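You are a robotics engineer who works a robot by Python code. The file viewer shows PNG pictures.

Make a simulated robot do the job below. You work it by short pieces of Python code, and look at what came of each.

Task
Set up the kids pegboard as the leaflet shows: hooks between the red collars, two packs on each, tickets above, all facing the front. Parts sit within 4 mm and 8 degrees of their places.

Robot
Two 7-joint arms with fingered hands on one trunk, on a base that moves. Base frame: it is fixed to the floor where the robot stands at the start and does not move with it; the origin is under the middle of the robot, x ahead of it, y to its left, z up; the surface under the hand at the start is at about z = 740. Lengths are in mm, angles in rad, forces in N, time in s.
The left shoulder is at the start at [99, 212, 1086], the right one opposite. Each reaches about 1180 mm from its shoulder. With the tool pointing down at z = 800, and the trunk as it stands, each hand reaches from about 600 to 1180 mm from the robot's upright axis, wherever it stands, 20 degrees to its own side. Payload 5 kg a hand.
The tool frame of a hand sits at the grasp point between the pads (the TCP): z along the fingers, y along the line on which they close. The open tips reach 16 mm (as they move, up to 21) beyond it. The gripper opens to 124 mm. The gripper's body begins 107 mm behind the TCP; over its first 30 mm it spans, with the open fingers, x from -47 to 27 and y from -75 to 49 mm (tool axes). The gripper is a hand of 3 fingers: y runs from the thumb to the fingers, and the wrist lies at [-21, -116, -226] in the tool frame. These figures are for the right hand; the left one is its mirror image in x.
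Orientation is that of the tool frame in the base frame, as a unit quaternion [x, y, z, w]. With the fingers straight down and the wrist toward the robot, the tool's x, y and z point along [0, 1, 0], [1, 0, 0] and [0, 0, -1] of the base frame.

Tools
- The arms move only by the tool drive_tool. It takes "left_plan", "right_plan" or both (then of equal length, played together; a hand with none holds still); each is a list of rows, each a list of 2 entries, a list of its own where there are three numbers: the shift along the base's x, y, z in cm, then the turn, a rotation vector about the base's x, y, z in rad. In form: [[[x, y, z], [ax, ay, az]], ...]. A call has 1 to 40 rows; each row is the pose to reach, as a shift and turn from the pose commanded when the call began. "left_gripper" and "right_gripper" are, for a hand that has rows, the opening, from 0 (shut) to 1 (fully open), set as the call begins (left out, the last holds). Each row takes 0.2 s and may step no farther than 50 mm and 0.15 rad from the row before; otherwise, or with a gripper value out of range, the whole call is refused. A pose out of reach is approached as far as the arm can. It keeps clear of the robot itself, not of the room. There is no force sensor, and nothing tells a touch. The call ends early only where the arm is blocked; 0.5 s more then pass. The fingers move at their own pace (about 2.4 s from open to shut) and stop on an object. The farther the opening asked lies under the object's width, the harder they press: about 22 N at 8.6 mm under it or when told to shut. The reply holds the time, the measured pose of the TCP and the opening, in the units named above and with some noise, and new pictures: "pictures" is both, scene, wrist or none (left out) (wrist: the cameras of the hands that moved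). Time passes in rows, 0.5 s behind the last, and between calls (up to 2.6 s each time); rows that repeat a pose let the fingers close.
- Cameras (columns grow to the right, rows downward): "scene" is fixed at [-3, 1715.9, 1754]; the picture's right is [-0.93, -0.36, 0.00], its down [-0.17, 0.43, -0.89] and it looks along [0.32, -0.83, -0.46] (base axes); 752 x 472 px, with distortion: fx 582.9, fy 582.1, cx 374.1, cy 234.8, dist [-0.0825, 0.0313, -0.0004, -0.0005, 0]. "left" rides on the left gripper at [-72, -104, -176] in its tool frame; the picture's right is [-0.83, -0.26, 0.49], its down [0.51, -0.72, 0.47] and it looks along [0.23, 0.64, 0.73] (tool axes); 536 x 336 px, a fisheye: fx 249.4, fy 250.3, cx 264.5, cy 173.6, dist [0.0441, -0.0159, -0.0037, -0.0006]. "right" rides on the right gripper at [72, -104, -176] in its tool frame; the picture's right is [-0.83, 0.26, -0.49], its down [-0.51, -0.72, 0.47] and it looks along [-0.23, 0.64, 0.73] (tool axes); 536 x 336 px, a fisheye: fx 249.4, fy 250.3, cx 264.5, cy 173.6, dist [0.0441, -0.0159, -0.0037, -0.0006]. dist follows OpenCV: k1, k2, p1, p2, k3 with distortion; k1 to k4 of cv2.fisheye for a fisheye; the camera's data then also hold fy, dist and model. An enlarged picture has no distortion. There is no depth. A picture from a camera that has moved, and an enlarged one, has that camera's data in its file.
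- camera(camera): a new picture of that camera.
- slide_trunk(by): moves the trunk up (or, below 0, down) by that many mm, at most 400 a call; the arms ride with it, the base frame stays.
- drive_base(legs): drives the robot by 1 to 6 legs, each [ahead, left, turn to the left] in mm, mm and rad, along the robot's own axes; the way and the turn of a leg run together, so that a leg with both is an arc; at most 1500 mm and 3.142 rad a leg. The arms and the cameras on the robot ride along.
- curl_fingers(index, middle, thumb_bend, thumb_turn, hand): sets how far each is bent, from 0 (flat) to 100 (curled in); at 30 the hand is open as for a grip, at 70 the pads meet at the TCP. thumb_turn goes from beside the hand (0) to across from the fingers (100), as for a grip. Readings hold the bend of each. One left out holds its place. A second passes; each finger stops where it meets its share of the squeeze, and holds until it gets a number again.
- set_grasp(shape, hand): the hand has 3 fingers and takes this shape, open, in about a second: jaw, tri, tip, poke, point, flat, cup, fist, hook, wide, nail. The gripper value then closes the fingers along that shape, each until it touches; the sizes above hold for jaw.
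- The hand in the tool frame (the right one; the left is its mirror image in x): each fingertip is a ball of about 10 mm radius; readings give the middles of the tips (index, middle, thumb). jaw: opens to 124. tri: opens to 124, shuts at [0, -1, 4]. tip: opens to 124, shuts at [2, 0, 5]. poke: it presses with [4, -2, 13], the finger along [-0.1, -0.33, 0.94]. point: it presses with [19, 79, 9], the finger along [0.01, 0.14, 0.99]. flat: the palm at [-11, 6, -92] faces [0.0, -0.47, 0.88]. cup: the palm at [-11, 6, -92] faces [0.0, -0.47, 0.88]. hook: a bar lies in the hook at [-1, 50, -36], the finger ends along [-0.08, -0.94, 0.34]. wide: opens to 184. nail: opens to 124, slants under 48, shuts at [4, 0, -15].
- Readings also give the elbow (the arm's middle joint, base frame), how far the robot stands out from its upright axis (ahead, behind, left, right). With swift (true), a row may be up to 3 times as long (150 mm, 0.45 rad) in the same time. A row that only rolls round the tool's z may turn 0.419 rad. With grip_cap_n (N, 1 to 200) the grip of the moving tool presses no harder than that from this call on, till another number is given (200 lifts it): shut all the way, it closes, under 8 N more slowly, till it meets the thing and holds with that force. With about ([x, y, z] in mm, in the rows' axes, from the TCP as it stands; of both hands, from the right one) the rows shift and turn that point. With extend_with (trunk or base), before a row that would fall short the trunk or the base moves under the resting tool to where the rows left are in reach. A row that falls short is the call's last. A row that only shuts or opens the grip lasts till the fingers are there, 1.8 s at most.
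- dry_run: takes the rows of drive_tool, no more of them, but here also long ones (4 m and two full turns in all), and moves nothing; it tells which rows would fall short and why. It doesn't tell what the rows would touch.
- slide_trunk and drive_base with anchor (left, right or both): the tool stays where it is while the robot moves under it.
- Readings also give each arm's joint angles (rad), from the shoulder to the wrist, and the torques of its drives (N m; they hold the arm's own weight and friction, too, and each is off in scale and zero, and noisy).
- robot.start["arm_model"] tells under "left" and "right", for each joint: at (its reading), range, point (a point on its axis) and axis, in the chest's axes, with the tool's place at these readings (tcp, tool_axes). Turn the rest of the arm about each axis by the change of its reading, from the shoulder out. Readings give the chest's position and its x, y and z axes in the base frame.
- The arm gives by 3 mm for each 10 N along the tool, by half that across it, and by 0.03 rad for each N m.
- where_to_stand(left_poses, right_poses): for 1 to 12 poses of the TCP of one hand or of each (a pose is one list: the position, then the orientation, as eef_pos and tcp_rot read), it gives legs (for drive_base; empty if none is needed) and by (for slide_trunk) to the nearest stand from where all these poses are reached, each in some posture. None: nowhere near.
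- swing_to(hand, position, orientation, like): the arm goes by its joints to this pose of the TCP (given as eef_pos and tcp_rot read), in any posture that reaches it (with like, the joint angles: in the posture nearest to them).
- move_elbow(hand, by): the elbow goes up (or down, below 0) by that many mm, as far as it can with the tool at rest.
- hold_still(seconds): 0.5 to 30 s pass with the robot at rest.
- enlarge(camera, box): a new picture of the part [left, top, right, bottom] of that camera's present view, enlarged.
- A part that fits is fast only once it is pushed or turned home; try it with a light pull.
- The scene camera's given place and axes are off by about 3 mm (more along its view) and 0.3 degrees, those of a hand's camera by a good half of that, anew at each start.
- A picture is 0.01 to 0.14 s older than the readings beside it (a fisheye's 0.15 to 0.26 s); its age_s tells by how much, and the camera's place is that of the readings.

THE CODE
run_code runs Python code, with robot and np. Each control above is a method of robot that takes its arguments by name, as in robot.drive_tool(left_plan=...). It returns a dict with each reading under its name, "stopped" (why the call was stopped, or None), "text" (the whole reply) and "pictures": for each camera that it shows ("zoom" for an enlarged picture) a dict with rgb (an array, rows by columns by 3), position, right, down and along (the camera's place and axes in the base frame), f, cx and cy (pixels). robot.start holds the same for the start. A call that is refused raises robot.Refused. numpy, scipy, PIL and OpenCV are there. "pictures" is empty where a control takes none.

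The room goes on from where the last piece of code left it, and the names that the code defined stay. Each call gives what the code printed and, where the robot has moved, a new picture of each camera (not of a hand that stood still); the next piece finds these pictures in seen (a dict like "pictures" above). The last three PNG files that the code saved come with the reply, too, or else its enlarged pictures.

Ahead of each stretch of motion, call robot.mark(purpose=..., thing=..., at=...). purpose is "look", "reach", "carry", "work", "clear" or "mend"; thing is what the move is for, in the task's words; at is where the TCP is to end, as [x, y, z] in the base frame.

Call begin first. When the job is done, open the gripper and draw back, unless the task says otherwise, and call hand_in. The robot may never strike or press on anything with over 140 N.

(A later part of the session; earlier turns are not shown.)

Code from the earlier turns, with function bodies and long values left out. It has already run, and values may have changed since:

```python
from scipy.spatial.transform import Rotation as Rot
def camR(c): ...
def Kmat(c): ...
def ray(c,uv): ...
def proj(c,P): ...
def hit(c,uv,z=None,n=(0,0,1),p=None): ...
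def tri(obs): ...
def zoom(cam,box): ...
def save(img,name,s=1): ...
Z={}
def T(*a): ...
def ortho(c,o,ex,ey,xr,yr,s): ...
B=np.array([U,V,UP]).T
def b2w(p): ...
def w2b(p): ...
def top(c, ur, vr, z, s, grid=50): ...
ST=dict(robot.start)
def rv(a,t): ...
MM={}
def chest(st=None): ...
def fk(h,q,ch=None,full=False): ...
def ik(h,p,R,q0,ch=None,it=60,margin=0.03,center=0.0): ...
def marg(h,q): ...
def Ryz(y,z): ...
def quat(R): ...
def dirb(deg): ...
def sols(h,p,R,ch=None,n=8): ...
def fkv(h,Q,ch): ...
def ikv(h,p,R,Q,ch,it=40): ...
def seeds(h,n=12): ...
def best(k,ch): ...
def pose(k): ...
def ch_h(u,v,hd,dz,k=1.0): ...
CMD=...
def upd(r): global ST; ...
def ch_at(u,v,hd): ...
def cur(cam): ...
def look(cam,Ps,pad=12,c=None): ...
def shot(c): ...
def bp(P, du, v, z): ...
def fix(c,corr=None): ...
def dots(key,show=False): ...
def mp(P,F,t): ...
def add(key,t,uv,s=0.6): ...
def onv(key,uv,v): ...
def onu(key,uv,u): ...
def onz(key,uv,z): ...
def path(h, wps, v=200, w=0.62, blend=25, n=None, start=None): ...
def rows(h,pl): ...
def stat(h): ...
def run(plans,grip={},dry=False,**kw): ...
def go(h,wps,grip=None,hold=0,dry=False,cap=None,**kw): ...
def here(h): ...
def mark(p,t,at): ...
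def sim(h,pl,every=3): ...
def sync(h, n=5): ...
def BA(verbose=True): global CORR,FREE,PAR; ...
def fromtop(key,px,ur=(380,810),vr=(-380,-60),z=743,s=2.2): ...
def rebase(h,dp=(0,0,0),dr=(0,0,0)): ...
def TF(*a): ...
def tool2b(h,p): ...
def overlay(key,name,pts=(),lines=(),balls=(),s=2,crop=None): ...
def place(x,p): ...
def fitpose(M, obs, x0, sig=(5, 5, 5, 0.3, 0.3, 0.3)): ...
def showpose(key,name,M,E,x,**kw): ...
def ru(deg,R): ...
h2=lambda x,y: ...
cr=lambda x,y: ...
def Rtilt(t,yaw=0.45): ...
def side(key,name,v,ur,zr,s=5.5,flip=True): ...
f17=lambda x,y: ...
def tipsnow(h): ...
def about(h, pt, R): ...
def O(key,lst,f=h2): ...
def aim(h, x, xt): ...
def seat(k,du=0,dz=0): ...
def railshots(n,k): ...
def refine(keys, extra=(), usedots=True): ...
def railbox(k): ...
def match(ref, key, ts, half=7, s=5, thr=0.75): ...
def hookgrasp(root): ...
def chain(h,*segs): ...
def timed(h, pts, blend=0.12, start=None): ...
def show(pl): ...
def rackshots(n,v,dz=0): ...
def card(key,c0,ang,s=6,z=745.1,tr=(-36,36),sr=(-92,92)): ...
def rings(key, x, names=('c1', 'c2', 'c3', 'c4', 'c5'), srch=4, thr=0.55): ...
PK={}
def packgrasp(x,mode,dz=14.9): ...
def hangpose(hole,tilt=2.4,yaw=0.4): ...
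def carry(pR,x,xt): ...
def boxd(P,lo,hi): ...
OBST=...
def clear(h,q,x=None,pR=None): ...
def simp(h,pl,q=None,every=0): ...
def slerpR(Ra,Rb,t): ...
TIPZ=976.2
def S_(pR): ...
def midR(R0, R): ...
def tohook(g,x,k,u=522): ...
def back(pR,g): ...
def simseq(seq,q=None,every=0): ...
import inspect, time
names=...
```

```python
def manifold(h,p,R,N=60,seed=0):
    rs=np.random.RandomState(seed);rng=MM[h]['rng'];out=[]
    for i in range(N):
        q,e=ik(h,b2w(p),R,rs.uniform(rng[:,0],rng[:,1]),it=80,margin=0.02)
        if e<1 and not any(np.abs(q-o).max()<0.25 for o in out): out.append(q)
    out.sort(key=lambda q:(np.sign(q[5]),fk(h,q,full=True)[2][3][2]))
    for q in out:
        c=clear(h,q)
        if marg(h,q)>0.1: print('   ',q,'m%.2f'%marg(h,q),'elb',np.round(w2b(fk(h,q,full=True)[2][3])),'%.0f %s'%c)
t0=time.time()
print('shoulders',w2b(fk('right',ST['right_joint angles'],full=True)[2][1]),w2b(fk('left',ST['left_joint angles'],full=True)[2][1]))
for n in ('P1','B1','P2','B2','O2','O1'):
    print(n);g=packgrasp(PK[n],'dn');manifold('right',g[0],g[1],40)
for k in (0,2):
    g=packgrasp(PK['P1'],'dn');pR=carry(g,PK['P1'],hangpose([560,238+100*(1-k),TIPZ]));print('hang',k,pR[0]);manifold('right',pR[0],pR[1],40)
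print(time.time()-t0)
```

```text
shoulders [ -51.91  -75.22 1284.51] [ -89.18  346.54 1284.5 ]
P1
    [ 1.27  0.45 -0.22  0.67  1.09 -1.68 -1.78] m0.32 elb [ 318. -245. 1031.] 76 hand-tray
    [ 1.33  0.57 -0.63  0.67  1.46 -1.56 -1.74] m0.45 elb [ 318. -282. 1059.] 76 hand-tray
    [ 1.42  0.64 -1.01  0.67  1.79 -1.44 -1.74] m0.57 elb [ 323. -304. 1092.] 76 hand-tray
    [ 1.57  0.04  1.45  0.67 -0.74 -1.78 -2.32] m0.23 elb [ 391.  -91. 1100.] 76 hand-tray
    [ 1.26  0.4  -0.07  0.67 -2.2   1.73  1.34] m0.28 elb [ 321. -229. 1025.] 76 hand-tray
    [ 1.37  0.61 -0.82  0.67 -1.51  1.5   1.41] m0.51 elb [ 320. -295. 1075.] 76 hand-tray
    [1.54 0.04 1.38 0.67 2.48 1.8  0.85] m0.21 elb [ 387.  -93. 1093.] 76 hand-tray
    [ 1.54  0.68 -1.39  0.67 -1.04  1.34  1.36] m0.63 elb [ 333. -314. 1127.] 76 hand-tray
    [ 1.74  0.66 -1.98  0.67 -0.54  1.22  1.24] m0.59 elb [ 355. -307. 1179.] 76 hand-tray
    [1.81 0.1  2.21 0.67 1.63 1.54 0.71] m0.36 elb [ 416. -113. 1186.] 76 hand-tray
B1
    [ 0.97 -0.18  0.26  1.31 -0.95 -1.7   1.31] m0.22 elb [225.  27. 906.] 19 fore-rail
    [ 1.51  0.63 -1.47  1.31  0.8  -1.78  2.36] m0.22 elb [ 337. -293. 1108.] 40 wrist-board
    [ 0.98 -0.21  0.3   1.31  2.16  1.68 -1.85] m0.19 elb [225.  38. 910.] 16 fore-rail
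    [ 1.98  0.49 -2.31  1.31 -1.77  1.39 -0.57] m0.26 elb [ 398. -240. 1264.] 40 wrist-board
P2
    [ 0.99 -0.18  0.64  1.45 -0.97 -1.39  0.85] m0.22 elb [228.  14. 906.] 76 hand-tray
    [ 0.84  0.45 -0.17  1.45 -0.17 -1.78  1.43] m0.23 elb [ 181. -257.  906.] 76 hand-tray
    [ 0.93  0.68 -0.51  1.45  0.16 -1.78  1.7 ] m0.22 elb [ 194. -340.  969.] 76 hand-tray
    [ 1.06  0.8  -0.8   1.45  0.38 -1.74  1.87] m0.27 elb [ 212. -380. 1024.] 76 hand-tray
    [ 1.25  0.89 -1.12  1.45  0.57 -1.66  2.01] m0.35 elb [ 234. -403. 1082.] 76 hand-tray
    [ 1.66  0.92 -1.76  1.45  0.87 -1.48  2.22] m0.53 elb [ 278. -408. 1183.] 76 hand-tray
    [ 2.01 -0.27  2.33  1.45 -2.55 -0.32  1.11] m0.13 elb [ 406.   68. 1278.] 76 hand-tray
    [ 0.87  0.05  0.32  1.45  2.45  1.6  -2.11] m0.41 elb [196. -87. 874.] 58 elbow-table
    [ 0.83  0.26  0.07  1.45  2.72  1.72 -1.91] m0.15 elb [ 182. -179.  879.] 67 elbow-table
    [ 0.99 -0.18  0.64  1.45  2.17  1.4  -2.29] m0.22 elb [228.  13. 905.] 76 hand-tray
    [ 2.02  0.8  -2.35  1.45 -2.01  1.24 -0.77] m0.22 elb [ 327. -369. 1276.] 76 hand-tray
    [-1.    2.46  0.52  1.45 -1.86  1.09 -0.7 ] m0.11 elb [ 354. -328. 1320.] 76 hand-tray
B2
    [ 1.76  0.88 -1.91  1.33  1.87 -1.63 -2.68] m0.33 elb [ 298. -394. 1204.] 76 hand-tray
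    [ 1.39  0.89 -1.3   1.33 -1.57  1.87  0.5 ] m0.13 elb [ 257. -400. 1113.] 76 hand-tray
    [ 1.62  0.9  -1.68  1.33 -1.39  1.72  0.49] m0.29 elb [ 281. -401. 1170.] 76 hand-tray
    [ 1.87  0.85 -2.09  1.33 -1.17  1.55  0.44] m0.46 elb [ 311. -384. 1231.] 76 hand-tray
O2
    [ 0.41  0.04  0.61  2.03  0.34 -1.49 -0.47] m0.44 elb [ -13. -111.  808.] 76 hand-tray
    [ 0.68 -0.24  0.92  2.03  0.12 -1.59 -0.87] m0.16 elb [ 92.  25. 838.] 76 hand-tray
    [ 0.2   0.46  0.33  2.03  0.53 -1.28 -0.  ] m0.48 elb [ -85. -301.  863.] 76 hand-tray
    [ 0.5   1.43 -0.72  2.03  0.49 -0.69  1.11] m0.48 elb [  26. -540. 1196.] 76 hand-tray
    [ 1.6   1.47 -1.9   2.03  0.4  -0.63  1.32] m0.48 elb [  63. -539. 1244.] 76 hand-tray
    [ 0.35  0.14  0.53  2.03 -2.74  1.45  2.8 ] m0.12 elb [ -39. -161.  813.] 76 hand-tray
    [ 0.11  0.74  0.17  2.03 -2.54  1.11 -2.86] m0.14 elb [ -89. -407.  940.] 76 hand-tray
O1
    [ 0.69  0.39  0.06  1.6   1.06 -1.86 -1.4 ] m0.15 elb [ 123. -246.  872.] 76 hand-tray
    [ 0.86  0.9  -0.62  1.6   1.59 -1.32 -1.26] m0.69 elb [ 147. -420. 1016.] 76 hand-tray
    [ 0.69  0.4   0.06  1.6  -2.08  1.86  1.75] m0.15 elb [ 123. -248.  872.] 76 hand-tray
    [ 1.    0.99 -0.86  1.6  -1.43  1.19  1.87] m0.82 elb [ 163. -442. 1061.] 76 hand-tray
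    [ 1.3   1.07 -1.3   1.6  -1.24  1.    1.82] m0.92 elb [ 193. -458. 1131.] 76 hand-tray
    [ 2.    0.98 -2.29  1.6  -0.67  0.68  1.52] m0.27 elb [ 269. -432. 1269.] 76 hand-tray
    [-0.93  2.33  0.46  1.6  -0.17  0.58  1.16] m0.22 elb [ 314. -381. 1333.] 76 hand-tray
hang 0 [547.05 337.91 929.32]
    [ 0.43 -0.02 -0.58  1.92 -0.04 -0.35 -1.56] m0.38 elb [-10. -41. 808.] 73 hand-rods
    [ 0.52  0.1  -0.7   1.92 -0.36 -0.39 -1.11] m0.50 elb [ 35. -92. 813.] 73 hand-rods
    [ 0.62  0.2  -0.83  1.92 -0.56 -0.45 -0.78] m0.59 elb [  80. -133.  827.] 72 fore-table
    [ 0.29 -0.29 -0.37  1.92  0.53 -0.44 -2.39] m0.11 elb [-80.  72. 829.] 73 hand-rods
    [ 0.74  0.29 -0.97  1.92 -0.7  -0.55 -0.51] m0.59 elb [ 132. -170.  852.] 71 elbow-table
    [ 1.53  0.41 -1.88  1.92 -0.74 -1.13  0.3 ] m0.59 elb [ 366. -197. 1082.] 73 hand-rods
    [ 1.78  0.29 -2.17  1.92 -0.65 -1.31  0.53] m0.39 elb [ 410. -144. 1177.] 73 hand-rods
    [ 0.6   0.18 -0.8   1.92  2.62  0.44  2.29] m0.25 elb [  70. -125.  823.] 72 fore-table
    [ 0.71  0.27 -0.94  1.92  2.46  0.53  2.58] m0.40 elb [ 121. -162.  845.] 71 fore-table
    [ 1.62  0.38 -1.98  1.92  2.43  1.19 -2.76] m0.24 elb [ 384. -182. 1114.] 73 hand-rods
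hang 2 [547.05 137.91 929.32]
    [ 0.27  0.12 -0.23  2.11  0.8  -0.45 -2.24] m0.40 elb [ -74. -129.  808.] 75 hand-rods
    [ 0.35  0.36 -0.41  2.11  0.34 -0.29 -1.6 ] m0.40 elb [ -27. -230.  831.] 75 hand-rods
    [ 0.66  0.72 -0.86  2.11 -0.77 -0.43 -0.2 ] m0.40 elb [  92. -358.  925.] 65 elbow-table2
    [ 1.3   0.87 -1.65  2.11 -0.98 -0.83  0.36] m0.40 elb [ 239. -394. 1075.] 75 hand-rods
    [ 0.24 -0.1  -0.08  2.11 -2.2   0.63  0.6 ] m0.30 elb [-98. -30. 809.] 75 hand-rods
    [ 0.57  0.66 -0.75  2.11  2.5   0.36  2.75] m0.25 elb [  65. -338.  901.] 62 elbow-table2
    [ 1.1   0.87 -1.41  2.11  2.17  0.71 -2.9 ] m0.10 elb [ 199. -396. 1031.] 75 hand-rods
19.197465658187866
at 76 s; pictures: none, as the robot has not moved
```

```python
OBST['packs']=([556,106,812],[596,370,990])
def toolpts(h,p,R,op=26):
    sg=1 if h=='right' else -1
    L=[(0,-op/2-10,0,10),(8*sg,op/2+10,2,9),(-16*sg,op/2+10,2,9),(0,-45,-45,20),(8*sg,42,-35,14),(-16*sg,42,-35,14),(-5*sg,20,-90,30)]
    return [(w2b(p+R@np.array(l[:3])),l[3]) for l in L]
def packpts(p,R,s0=24):
    return np.array([w2b(p+R@np.array([-(s-s0),t,14.9])) for s in (-86,-40,0,40,86) for t in(-30,30)])
def sim2(h,pl,q,pack=False,skip=(0,0),verbose=True,every=0):
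    worst=(1e9,'',0);mm=9;em=0;dq=0;wt=(1e9,'',0);qs=[]
    for i,(p,R) in enumerate(pl):
        q0=q;q,e=ik(h,p,R,q,it=8,margin=0.01);c=clear(h,q);worst=min(worst,c+(i,));mm=min(mm,marg(h,q));em=max(em,e);dq=max(dq,np.abs(q-q0).max());qs.append(q)
        if skip[0]<=i<len(pl)-skip[1]:
            tp=toolpts(h,p,R);P=np.array([a for a,r in tp]);r_=np.array([r for a,r in tp])
            for k,(lo,hi) in OBST.items():
                wt=min(wt,((boxd(P,lo,hi)-r_).min(),'fing-'+k,i))
                if pack: wt=min(wt,(boxd(packpts(p,R),lo,hi).min(),'pack-'+k,i))
        if every and i%every==0: print('  ',i,np.round(w2b(p)),q,'m%.2f'%marg(h,q),np.round(w2b(fk(h,q,full=True)[2][3])),'%.0f %s'%c)
    if verbose: print('n',len(pl),'err %.1f margin %.2f dq %.2f'%(em,mm,dq),'| arm %.0f %s r%d'%worst,'| tool %.0f %s r%d'%wt,'q',q,'elb',np.round(w2b(fk(h,q,full=True)[2][3])))
    return q,dict(err=em,m=mm,dq=dq,arm=worst[0],tool=wt[0],n=len(pl),qs=qs)
def jvia(h,qa,qb,bump=np.zeros(7),n=7,v=225,off=(0,0,0)):
    out=[]
    for s in np.linspace(0,1,n+1)[1:-1]:
        p,R=fk(h,qa+(qb-qa)*s+np.array(bump)*4*s*(1-s));out.append((w2b(p)+np.array(off)*4*s*(1-s),R,v))
    return out
def solve(h,pR,like):
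    q,e=ik(h,b2w(pR[0]),pR[1],np.array(like,float),it=60,margin=0.05);assert e<1,e;return q
def hangR(n,k,u): 
    g=packgrasp(PK[n],'dn');return carry(g,PK[n],hangpose([u,238+100*(1-k),TIPZ]))
def plan_carry(n,k,q,like=None,off=(0,0,0),g=None,x=None,u=518):
    x=PK[n] if x is None else x;g=g or packgrasp(x,'dn');pR=carry(g,x,hangpose([u,238+100*(1-k),TIPZ]))
    a=(g[0]+[0,0,60],g[1]);b=(pR[0]+[-25,-10,0],pR[1])
    qa=solve('right',a,q);qb=solve('right',b,like)
    pts=[(g[0]+[0,0,20],g[1],60),(a[0],a[1],170)]+jvia('right',qa,qb,off=off)+[(b[0],b[1],220),(pR[0],pR[1],70)]
    return timed('right',pts,start=S_(g)),pR
def plan_reach(e,n,q,like,off=(0,0,0),dz=60):
    g=packgrasp(PK[n],'dn');a=(np.array([497,e[0][1],e[0][2]]),e[1]);b=(g[0]+[0,0,dz+30],g[1])
    qa=solve('right',a,q);qb=solve('right',b,like)
    pts=[(a[0],a[1],150)]+jvia('right',qa,qb,off=off)+[(b[0],b[1],220),(g[0]+[0,0,dz],g[1],120),(g[0],g[1],80)]
    return timed('right',pts,start=S_(e)),g
HL={0:[1.3,0.42,-1.6,1.92,-0.8,-0.95,0.1],1:[1.3,0.65,-1.6,2.05,-0.9,-0.9,0.2],2:[1.3,0.87,-1.65,2.11,-0.98,-0.83,0.36]}
PL={'P1':[1.54,0.68,-1.39,0.67,2.1,-1.34,-1.78],'O1':[1.1,1.03,-1.0,1.6,1.8,-1.1,-1.3],'B1':[1.7,0.6,-1.85,1.31,1.05,-1.62,2.45],'P2':[1.5,0.92,-1.5,1.45,0.75,-1.55,2.15],'O2':[0.9,1.45,-1.2,2.03,0.45,-0.65,1.2],'B2':[1.8,0.87,-2.0,1.33,-1.2,1.6,0.45]}
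def whole(seq,q=None):
    q=np.array(ST['right_joint angles']) if q is None else q
    g=packgrasp(PK[seq[0][0]],'dn');q,_=sim2('right',timed('right',[(g[0],g[1],200)]),q,skip=(0,4))
    for i,(n,k) in enumerate(seq):
        print(n,'->',k);pl,pR=plan_carry(n,k,q,HL[k]);q,_=sim2('right',pl,q,True,skip=(4,0))
        e=(pR[0]+[70,0,-8],pR[1]);q,_=sim2('right',timed('right',[(e[0],e[1],100)],start=S_(pR)),q,verbose=False)
        if i+1<len(seq):
            m=seq[i+1][0];print('reach',m);pl,g=plan_reach(e,m,q,PL[m]);q,_=sim2('right',pl,q,skip=(4,5))
whole([('P1',1),('O1',0),('B1',2),('P2',1),('O2',0),('B2',2)])
```

```text
n 8 err 0.0 margin 0.40 dq 0.10 | arm 76 hand-tray r7 | tool 94 fing-tray r3 q [ 1.41  0.63 -0.96  0.67  1.75 -1.45 -1.74] elb [ 322. -302. 1088.]
P1 -> 1
n 28 err 0.0 margin 0.36 dq 0.16 | arm -20 hand-packs r18 | tool -30 fing-packs r18 q [ 1.13  0.67 -1.5   2.11 -0.88 -0.88  0.07] elb [ 238. -318.  989.]
reach O1
n 25 err 0.0 margin 0.41 dq 0.23 | arm 37 hand-packs r8 | tool -14 fing-packs r7 q [ 1.43  1.08 -1.48  1.6   1.98 -0.94 -1.35] elb [ 205. -460. 1156.]
O1 -> 0
n 23 err 0.0 margin 0.47 dq 0.21 | arm 32 hand-packs r11 | tool -14 fing-table r7 q [ 1.23  0.45 -1.59  1.99 -0.82 -1.    0.04] elb [ 290. -221.  981.]
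reach B1
n 36 err 0.0 margin 0.01 dq 0.19 | arm -42 hand-packs r13 | tool -30 fing-board r16 q [ 0.95  0.05 -0.06  1.31 -0.6  -1.87  1.49] elb [229. -71. 895.]
B1 -> 2
n 31 err 0.0 margin 0.06 dq 0.06 | arm -28 cam-board r12 | tool -12 fing-board r20 q [ 1.04  0.88 -1.41  2.19 -0.99 -0.76  0.19] elb [ 179. -403. 1022.]
reach P2
n 34 err 0.0 margin 0.10 dq 0.08 | arm 58 hand-packs r8 | tool -9 fing-packs r6 q [ 0.91  0.64 -0.45  1.45  0.11 -1.79  1.66] elb [ 191. -329.  958.]
P2 -> 1
n 30 err 0.0 margin 0.14 dq 0.07 | arm -22 hand-packs r18 | tool -30 fing-packs r19 q [ 1.33  0.66 -1.72  2.11 -0.88 -1.01  0.2 ] elb [ 287. -311. 1040.]
reach O2
n 27 err 0.0 margin 0.37 dq 0.10 | arm 63 hand-rods r0 | tool 1 fing-packs r6 q [ 1.24  1.47 -1.51  2.03  0.42 -0.64  1.26] elb [  52. -540. 1231.]
O2 -> 0
n 25 err 0.0 margin 0.40 dq 0.08 | arm 58 cam-table r16 | tool -8 fing-packs r15 q [ 1.36  0.44 -1.74  1.99 -0.79 -1.1   0.14] elb [ 326. -212. 1023.]
reach B2
n 30 err 0.0 margin 0.31 dq 0.18 | arm 5 hand-packs r13 | tool -20 fing-packs r11 q [ 1.96  0.81 -2.26  1.33 -1.07  1.48  0.4 ] elb [ 325. -370. 1257.]
B2 -> 2
n 25 err 0.0 margin 0.29 dq 0.15 | arm 24 hand-tray r9 | tool -14 fing-table r8 q [ 1.34  0.88 -1.76  2.19 -1.   -0.93  0.34] elb [ 242. -397. 1084.]
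at 76 s; pictures: none, as the robot has not moved
```

```python
def rodr(ax,a):
    K=np.array([[0,-ax[2],ax[1]],[ax[2],0,-ax[0]],[-ax[1],ax[0],0]]);return np.eye(3)+np.sin(a)[:,None,None]*K+(1-np.cos(a))[:,None,None]*(K@K)
def fkb(h,Q,ch):
    m=MM[h];N=len(Q);R=np.tile(ch[1],(N,1,1));t=np.tile(ch[0],(N,1));pts=[];axs=[]
    for i in range(7):
        pts.append(R@m['pt'][i]+t);axs.append(R@m['ax'][i]);Ri=rodr(m['ax'][i],Q[:,i]-m['at'][i])
        t=t+np.einsum('nij,nj->ni',R,m['pt'][i]-Ri@m['pt'][i]);R=R@Ri
    return R@m['tcp']+t,R@m['R'],np.stack(pts,1),np.stack(axs,1)
def ikb(h,P,R,Q,ch,it=3):
    rng=MM[h]['rng']
    for k in range(it+1):
        pp,RR,pts,axs=fkb(h,Q,ch);E=R@RR.transpose(0,2,1)
        e=np.c_[(P-pp)/300,0.5*np.stack([E[:,2,1]-E[:,1,2],E[:,0,2]-E[:,2,0],E[:,1,0]-E[:,0,1]],1)]
        if k==it: break
        J=np.concatenate([np.cross(axs,pp[:,None]-pts)/300,axs],2).transpose(0,2,1)
        dq=np.einsum('nji,nj->ni',J,np.linalg.solve(J@J.transpose(0,2,1)+1e-4*np.eye(6),e[...,None])[...,0])
        dq*=np.minimum(1,0.3/np.maximum(np.abs(dq).max(1),1e-9))[:,None];Q=np.clip(Q+dq,rng[:,0],rng[:,1])
    return Q,np.linalg.norm(e,axis=1)*300,pts
def boxb(P,obs):
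    lo=np.array([o[0] for o in obs],float);hi=np.array([o[1] for o in obs],float)
    d=np.maximum(lo-P[...,None,:],P[...,None,:]-hi);return (np.linalg.norm(np.maximum(d,0),axis=-1)+np.minimum(d.max(-1),0)).min(-1)
def bez(A,Bp,s): return A*(3*s*(1-s)**2)+Bp*(3*s*s*(1-s))
def optpath(h,a,b,qa,qgoal=None,wq=1.0,pack=False,rvec=None,x0=None,gens=30,N=120,n=16,seed=0,ca=45,ct=32,obs=None,extra=None,mq=0.3):
    # a,b: (board position, base rotation). Returns via points of a short, clear path that the arm's own posture choice follows well.
    rs=np.random.RandomState(seed);ch=chest();sg=1 if h=='right' else -1;obs=obs or list(OBST.values());rng=MM[h]['rng']
    rvec=Rot.from_matrix(b[1]@a[1].T).as_rotvec() if rvec is None else rvec
    L=[(0,-23,0,10),(8*sg,23,2,9),(-16*sg,23,2,9),(0,-45,-45,20),(8*sg,42,-35,14),(-16*sg,42,-35,14),(-5*sg,20,-90,30)]
    if pack: L+=[(-(s-24),t,14.9,0) for s in (-86,-30,30,86) for t in(-30,30)]
    if extra: L+=extra
    L=np.array(L,float);ss=np.linspace(0,1,n+1)[1:]
    def poses(X,s):
        P=a[0]+(b[0]-a[0])*s+bez(X[:,0:3],X[:,3:6],s)*100
        R=(Rot.from_rotvec(bez(X[:,6:9],X[:,9:12],s))*Rot.from_rotvec(rvec*s)).as_matrix()@a[1];return P,R
    def cost(X,info=False):
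        M=len(X);Q=np.tile(qa,(M,1));c=np.zeros(M);P0=np.tile(a[0],(M,1));R0=np.tile(a[1],(M,1,1));I=[]
        for s in ss:
            Pb,R=poses(X,s);P=Pb@B.T;Q0=Q;Q,e,pts=ikb(h,P,R,Q,ch)
            dp=np.linalg.norm(Pb-P0,axis=1);da=np.arccos(np.clip((np.einsum('nij,nij->n',R,R0)-1)/2,-1,1));P0,R0=Pb,R
            dt=np.maximum(dp/225,da/0.66);dq=np.abs(Q-Q0).max(1)
            c+=dt+0.004*dp+0.5*da+0.3*np.linalg.norm(Q-Q0,axis=1)+e*0.5+np.maximum(0,dq/np.maximum(dt,1e-3)-1.1)**2*2
            m=np.minimum(Q-rng[:,0],rng[:,1]-Q).min(1);c+=np.maximum(0,mq-m)**2*60
            hp=P+R@np.array([-8*sg,-25,-120.]);cm=P+R@np.array([72*sg,-104,-176.])
            A=np.stack([pts[:,3]]+[pts[:,3]+f*(pts[:,5]-pts[:,3]) for f in(.27,.54,.8)]+[pts[:,5],pts[:,6],(pts[:,6]+hp)/2,hp,cm],1)@B
            d1=(boxb(A,obs)-np.array([80,72,72,72,50,50,42,42,28])).min(1)
            T=(P[:,None]+np.einsum('nij,kj->nki',R,L[:,:3]))@B;d2=(boxb(T,obs)-L[:,3]).min(1)
            c+=np.maximum(0,ca-d1)**2*0.01+np.maximum(0,ct-d2)**2*0.02
            if info: I.append((m[0],d1[0],d2[0],e[0]))
        if qgoal is not None: c+=wq*((Q-qgoal)**2).sum(1)
        return (c,Q,np.array(I)) if info else c
    mu=np.zeros(12) if x0 is None else np.array(x0,float);C=np.diag([0.9]*6+[0.6]*6)**2;best=(1e9,mu)
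    for gI in range(gens):
        X=rs.multivariate_normal(mu,C,N);X[0]=mu;X[1]=best[1];c=cost(X);o=np.argsort(c)[:N//6]
        if c[o[0]]<best[0]: best=(c[o[0]],X[o[0]].copy())
        w=np.log(len(o)+.5)-np.log(np.arange(1,len(o)+1));w/=w.sum();D=X[o]-mu;C=0.6*C+0.4*(D.T*w)@D;mu=mu+w@D
    c,Q,I=cost(best[1][None],True);print('  cost %.1f margin %.2f arm %.0f tool %.0f'%((c[0],)+tuple(I[:,:3].min(0))),'x',best[1])
    out=[]
    for s in ss: P,R=poses(best[1][None],s);out.append((P[0],R[0],222))
    return out
def plan_carry(n,k,q,like=None,g=None,x=None,u=518,wq=0.7,lift=62,**kw):
    x=PK[n] if x is None else x;g=g or packgrasp(x,'dn');pR=carry(g,x,hangpose([u,238+100*(1-k),TIPZ]))
    a=(g[0]+[0,0,lift],g[1]);b=(pR[0]+[-20,-8,0],pR[1])
    qa=solve('right',a,q);qb=solve('right',b,HL[k] if like is None else like)
    pts=[(g[0]+[0,0,20],g[1],60),(a[0],a[1],170)]+optpath('right',a,b,qa,qb,wq,pack=True,**kw)+[(pR[0],pR[1],70)]
    return timed('right',pts,start=S_(g)),pR
def plan_reach(e,n,q,like=None,dz=70,wq=0.7,ub=495,**kw):
    g=packgrasp(PK[n],'dn');a=(np.array([ub,e[0][1],e[0][2]]),e[1]);b=(g[0]+[0,0,dz+20],g[1])
    qa=solve('right',a,q);qb=solve('right',b,PL[n] if like is None else like)
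    pts=[(a[0],a[1],150)]+optpath('right',a,b,qa,qb,wq,**kw)+[(g[0]+[0,0,dz],g[1],80)]
    return timed('right',pts,start=S_(e)),g
t0=time.time()
q=np.array(ST['right_joint angles']);g=packgrasp(PK['P1'],'dn');q,_=sim2('right',timed('right',[(g[0],g[1],200)]),q,skip=(0,4))
pl,pR=plan_carry('P1',1,q);q,_=sim2('right',pl,q,True,skip=(4,0));show(pl);print(time.time()-t0)
```

```text
n 8 err 0.0 margin 0.40 dq 0.10 | arm 76 hand-tray r7 | tool 94 fing-tray r3 q [ 1.41  0.63 -0.96  0.67  1.75 -1.45 -1.74] elb [ 322. -302. 1088.]
  cost 8.0 margin 0.28 arm 59 tool 32 x [ 0.69  0.89  0.77 -1.26 -1.84 -0.51 -0.85  0.23 -0.4  -0.12 -0.5  -1.02]
n 24 err 0.0 margin 0.28 dq 0.23 | arm 60 hand-rail r10 | tool 23 pack-rods r23 q [ 1.12  0.66 -1.49  2.11 -0.88 -0.88  0.06] elb [ 236. -318.  987.]
24 rows [(720, -206, 766), (720, -206, 778), (720, -205, 801), (719, -194, 824), (716, -172, 838), (709, -148, 849), (700, -125, 859), (688, -105, 867), (673, -87, 873), (656, -71, 878), (635, -56, 881), (613, -42, 884), (590, -28, 885), (566, -13, 886), (541, 7, 887), (519, 31, 889), (500, 63, 893), (487, 100, 900), (482, 141, 908), (482, 182, 918), (486, 217, 926), (495, 233, 929), (503, 237, 929), (505, 238, 929)]
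9.335242986679077
at 76 s; pictures: none, as the robot has not moved
```

```python
t0=time.time();kw=dict(gens=22,N=90,n=14)
def after(q,pR):
    e=(pR[0]+[70,0,-8],pR[1]);q,_=sim2('right',timed('right',[(e[0],e[1],100)],start=S_(pR)),q,verbose=False);return q,e
q,e=after(q,pR)
print('reach O1');pl,g=plan_reach(e,'O1',q,**kw);q,_=sim2('right',pl,q,skip=(5,0));show(pl);q=solve('right',g,q)
print('O1->0');pl,pR=plan_carry('O1',0,q,**kw);q,_=sim2('right',pl,q,True,skip=(4,3));show(pl);q,e=after(q,pR);qO1,eO1=q,e
print('reach B1');pl,g=plan_reach(e,'B1',q,rvec=None,**kw);q,_=sim2('right',pl,q,skip=(5,0));show(pl);q=solve('right',g,q)
print('B1->2');pl,pR=plan_carry('B1',2,q,**kw);q,_=sim2('right',pl,q,True,skip=(4,3));show(pl);q,e=after(q,pR);qB1,eB1=q,e
print(time.time()-t0)
```

```text
reach O1
Traceback (most recent call last):
  File "code88", line 5, in <module>
    print('reach O1');pl,g=plan_reach(e,'O1',q,**kw);q,_=sim2('right',pl,q,skip=(5,0));show(pl);q=solve('right',g,q)
                           ~~~~~~~~~~^^^^^^^^^^^^^^^
TypeError: plan_reach() got multiple values for argument 'n'
at 76 s; pictures: none, as the robot has not moved
```

```python
t0=time.time();kw=dict(gens=22,N=90)
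print('reach O1');pl,g=plan_reach(e,'O1',q,**kw);q,_=sim2('right',pl,q,skip=(5,0));show(pl);q=solve('right',g,q)
print('O1->0');pl,pR=plan_carry('O1',0,q,**kw);q,_=sim2('right',pl,q,True,skip=(4,3));show(pl);q,e=after(q,pR);qO1,eO1=q,e
print('reach B1');pl,g=plan_reach(e,'B1',q,rvec=None,**kw);q,_=sim2('right',pl,q,skip=(5,0));show(pl);q=solve('right',g,q)
print('B1->2');pl,pR=plan_carry('B1',2,q,**kw);q,_=sim2('right',pl,q,True,skip=(4,3));show(pl);q,e=after(q,pR);qB1,eB1=q,e
print(time.time()-t0)
```

```text
reach O1
  cost 6.2 margin 0.30 arm 60 tool 33 x [ 0.03  1.27  0.12 -0.29  1.26  0.27 -0.17  0.29 -0.46 -0.5   0.07  0.07]
n 20 err 0.0 margin 0.29 dq 0.22 | arm 60 hand-rods r11 | tool 33 fing-packs r11 q [ 1.31  1.11 -1.19  1.68  1.88 -1.1  -1.23] elb [ 183. -470. 1147.]
20 rows [(561, 238, 921), (535, 238, 921), (509, 238, 921), (497, 238, 920), (497, 236, 918), (498, 232, 916), (498, 224, 914), (498, 212, 911), (498, 195, 908), (498, 170, 904), (498, 139, 899), (499, 101, 892), (501, 59, 885), (504, 17, 878), (508, -25, 870), (512, -67, 862), (517, -106, 853), (520, -126, 842), (521, -129, 832), (521, -129, 830)]
O1->0
  cost 6.7 margin 0.28 arm 80 tool 32 x [-0.49 -0.65 -0.24 -0.54  0.26 -0.44 -0.13  0.33  0.14 -0.35  0.68 -0.23]
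n 21 err 0.0 margin 0.28 dq 0.21 | arm 80 cam-table r20 | tool 32 pack-rods r14 q [ 1.14  0.45 -1.51  1.99 -0.83 -0.94 -0.03] elb [ 267. -222.  957.]
21 rows [(521, -129, 766), (521, -129, 778), (520, -127, 801), (511, -110, 821), (496, -75, 828), (484, -35, 833), (475, 7, 838), (468, 49, 844), (464, 91, 851), (463, 132, 860), (463, 170, 868), (464, 203, 877), (466, 232, 886), (469, 256, 894), (472, 278, 903), (476, 296, 911), (480, 313, 920), (486, 326, 926), (495, 334, 929), (503, 337, 929), (505, 338, 929)]
reach B1
  cost 12.7 margin 0.28 arm 40 tool 33 x [-1.5  -1.   -0.86  0.42 -2.51 -0.77  0.55  1.23  0.94  1.   -0.28  2.62]
n 38 err 0.0 margin 0.25 dq 0.18 | arm 40 wrist-board r37 | tool 31 fing-packs r12 q [ 1.77  0.67 -1.75  1.4   1.04 -1.75  2.45] elb [ 359. -307. 1199.]
38 rows [(561, 338, 921), (534, 338, 921), (508, 336, 920), (492, 323, 915), (486, 302, 907), (482, 279, 898), (479, 255, 890), (477, 229, 881), (478, 201, 872), (481, 171, 864), (486, 140, 856), (493, 107, 848), (504, 72, 840), (518, 35, 834), (534, -1, 828), (553, -35, 824), (571, -64, 821), (588, -87, 820), (602, -104, 821), (614, -117, 821), (624, -126, 822), (633, -134, 824), (641, -138, 825), (648, -142, 827), (653, -145, 829), (658, -146, 831), (662, -147, 833), (666, -146, 835), (669, -145, 837), (672, -144, 839), (675, -143, 841), (676, -140, 843), (678, -137, 845), (679, -134, 847), (680, -131, 848), (681, -130, 841), (681, -130, 832), (681, -130, 830)]
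B1->2
  cost 10.3 margin 0.29 arm 46 tool 32 x [ 0.72 -0.74 -0.32  0.37 -2.21 -0.22  0.95  0.1   1.4   0.06  0.69  0.49]
n 34 err 0.0 margin 0.29 dq 0.14 | arm 40 wrist-board r1 | tool 31 pack-rods r29 q [ 1.74  0.75 -2.24  2.19 -0.96 -1.2   0.55] elb [ 327. -350. 1179.]
34 rows [(681, -130, 766), (681, -130, 779), (681, -130, 802), (681, -130, 819), (681, -129, 823), (681, -129, 823), (681, -128, 824), (680, -128, 825), (679, -128, 825), (677, -128, 827), (675, -128, 828), (672, -127, 830), (668, -127, 832), (664, -127, 834), (659, -126, 837), (653, -124, 840), (646, -122, 844), (638, -119, 848), (630, -114, 852), (621, -108, 857), (611, -101, 862), (601, -91, 868), (590, -79, 873), (578, -65, 879), (567, -49, 885), (554, -29, 892), (542, -6, 898), (529, 20, 905), (515, 50, 913), (502, 84, 920), (492, 117, 927), (496, 133, 929), (503, 137, 929), (505, 138, 929)]
20.960354566574097
at 76 s; pictures: none, as the robot has not moved
```

```python
H1=here('left')
plL=timed('left',[(H1+[-2.2,0,2],None,15),(H1+[-2.5,0,24],None,60),(H1+[-45,50,45],None,170),((480,330,1015),Rtilt(22),220),((470,560,900),Rtilt(28),220)])
show(plL);simp('left',plL)
gP1=packgrasp(PK['P1'],'dn')
plR=timed('right',[(gP1[0]+[0,0,60],gP1[1],110),(gP1[0]+[0,0,48],gP1[1],30)])
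plR=[CMD['right']]*(len(plL)-len(plR)-1)+plR
show(plR)
mark('clear','third hook',(470,560,900))
upd(robot.curl_fingers(hand='left',index=43.5,thumb_bend=79));print(tipsnow('left'))
railshots(30,2)
```

```text
16 rows [(589, 142, 977), (588, 142, 983), (586, 144, 994), (574, 158, 1005), (555, 182, 1015), (535, 215, 1019), (516, 253, 1018), (498, 293, 1016), (483, 333, 1010), (478, 372, 994), (476, 411, 974), (475, 450, 955), (473, 490, 935), (471, 528, 916), (470, 554, 903), (470, 560, 900)]
n 16 err 0.0 margin 0.10 dq 0.15 clear 57 hand-packs row 0 q [ 0.27  1.26 -0.29  2.19  0.04 -0.65  1.21] elb [-115.  798. 1126.]
15 rows [(691, -214, 999), (691, -214, 999), (692, -214, 989), (695, -213, 972), (699, -212, 952), (702, -211, 931), (705, -210, 911), (709, -209, 891), (712, -208, 871), (715, -208, 851), (718, -207, 832), (720, -206, 819), (720, -206, 812), (720, -206, 809), (720, -206, 808)]
[[ 640.44  139.29  983.1 ]
 [ 561.87  154.14 1017.55]
 [ 598.81  138.41  983.33]]
at 77 s; pictures: scene, left, a.png, b.png, c.png
```

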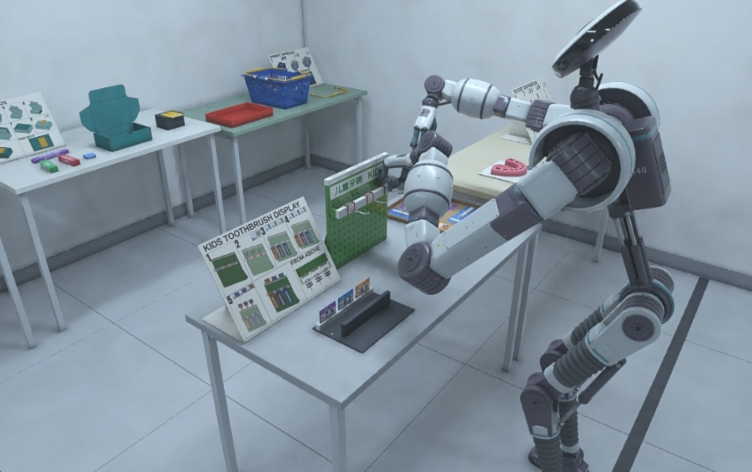

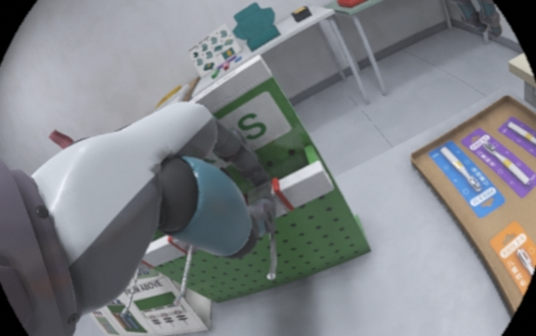

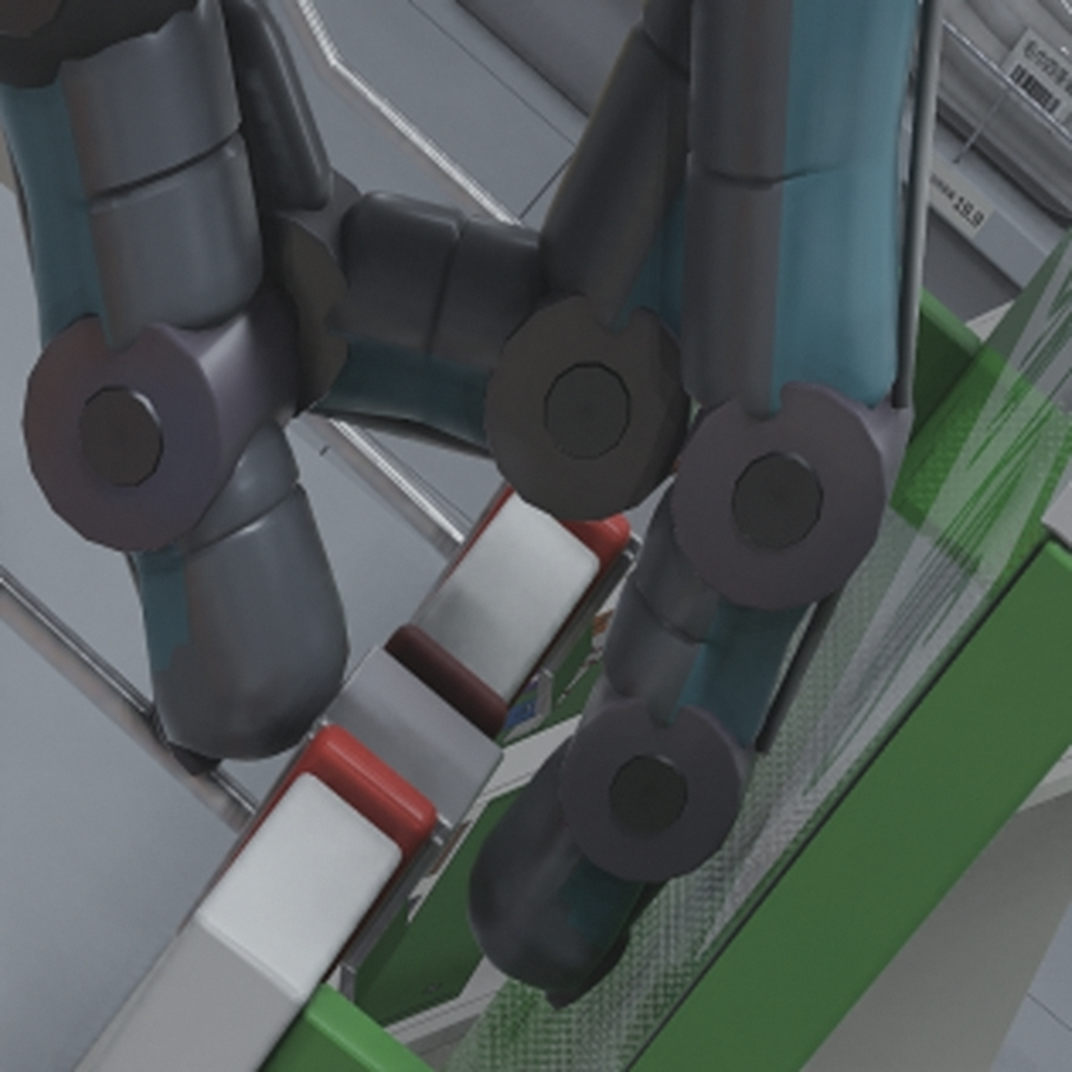

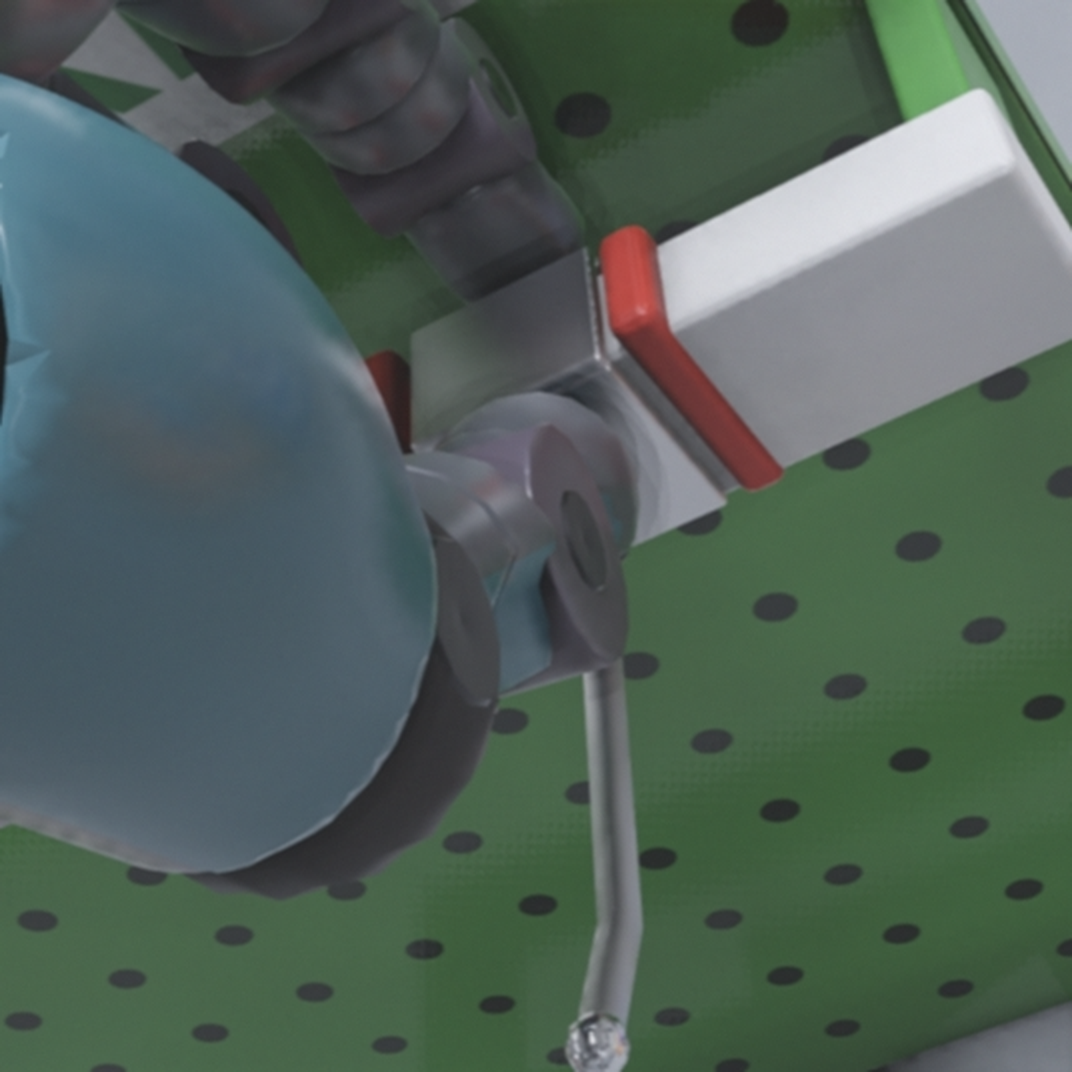

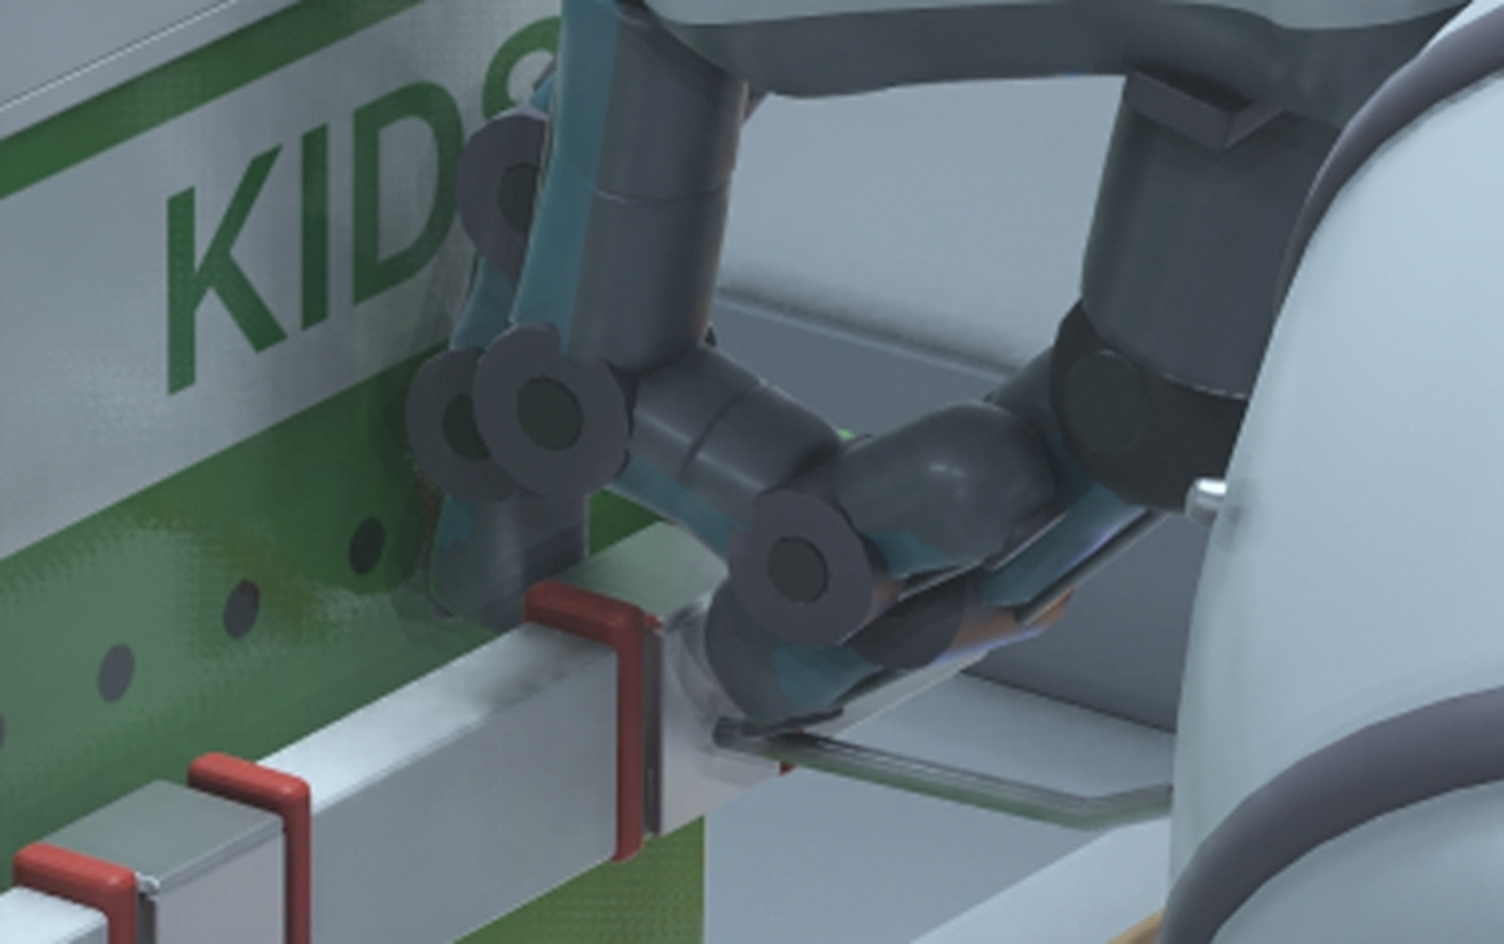

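```python
plL=timed('left',[(H1+[-2.2,0,2],None,15),(H1+[-2.5,0,24],None,60),(H1+[-45,45,45],None,170),((505,330,1025),Rtilt(15),220),((485,450,985),Rtilt(22),220),((470,560,900),Rtilt(28),220)])
show(plL);simp('left',plL)
plR=timed('right',[(gP1[0]+[0,0,60],gP1[1],110),(gP1[0]+[0,0,48],gP1[1],30)])
plR=[CMD['right']]*(len(plL)-len(plR))+plR
r=run({'left':plL+[plL[-1]],'right':plR},{'right':0.22},dry=True)
```

```text
17 rows [(589, 142, 977), (588, 142, 982), (586, 144, 992), (578, 153, 1003), (559, 173, 1013), (543, 202, 1020), (530, 240, 1022), (519, 280, 1023), (509, 320, 1023), (500, 359, 1015), (494, 398, 1002), (487, 436, 988), (482, 471, 968), (478, 504, 943), (473, 535, 919), (471, 555, 904), (470, 560, 900)]
n 17 err 0.0 margin 0.16 dq 0.15 clear 57 hand-packs row 0 q [ 0.2   1.16 -0.17  2.19  0.14 -0.66  1.03] elb [-131.  781. 1085.]
18 rows: every row is in reach
left fingertips at the last pose, as now bent (base frame): [[652.0, 385.0, 920.0], [578.0, 429.0, 935.0], [614.0, 399.0, 910.0]]
right fingertips at the last pose, as now bent (base frame): [[631.0, -366.0, 803.0], [654.0, -370.0, 803.0], [627.0, -433.0, 804.0]]
at 77 s; pictures: scene
```

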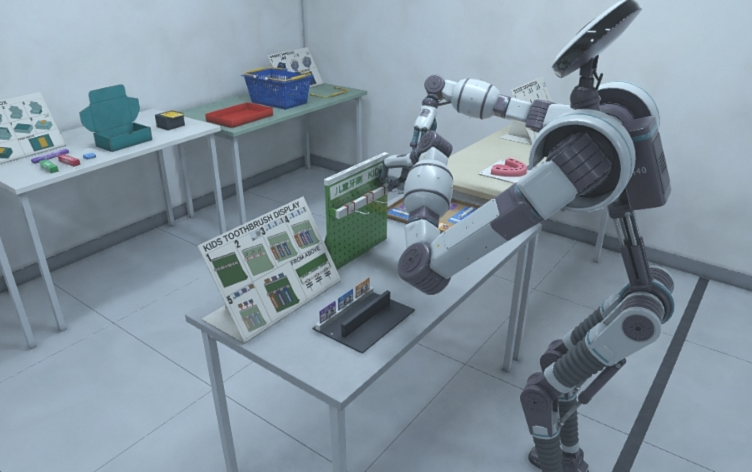

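```python
r=run({'left':plL+[plL[-1]],'right':plR},{'right':0.22})
def packshot(key,x,cam='right'):
    Z[key]=look(cam,[place(x,(s,t,0)) for s in(-60,88) for t in(-32,32)],4);return Z[key]
packshot('p1a',PK['P1']);save(Z['p1a']['rgb'],'a.png',2)
Z['hL']=look('left',[[535,v,z] for v in (130,345) for z in (965,990)]+[[630,130,990],[630,350,990]],6);save(Z['hL']['rgb'],'b.png',2)
Z['hS']=look('scene',[[535,v,z] for v in (130,345) for z in (950,990)]+[[650,130,1000],[650,370,990]],3);save(Z['hS']['rgb'],'c.png',2)
```

```text
left t 82.0 cmd [470. 560. 900.] err [ 0.15 -0.45  2.3 ] rot [-1.64 -1.85  2.74] open 28.4 q [ 0.21  1.17 -0.18  2.2   0.12 -0.66  1.05] elb [-127.  784. 1091.]
right t 82.0 cmd [ 720.31 -206.29  808.01] err [-1.13 -1.72  0.79] rot [-0.76  3.93  4.29] open 28.4 q [ 1.42  0.68 -0.94  0.78  1.74 -1.49 -1.65] elb [ 315. -323. 1099.]
at 82 s; pictures: scene, right, left, a.png, b.png, c.png
```

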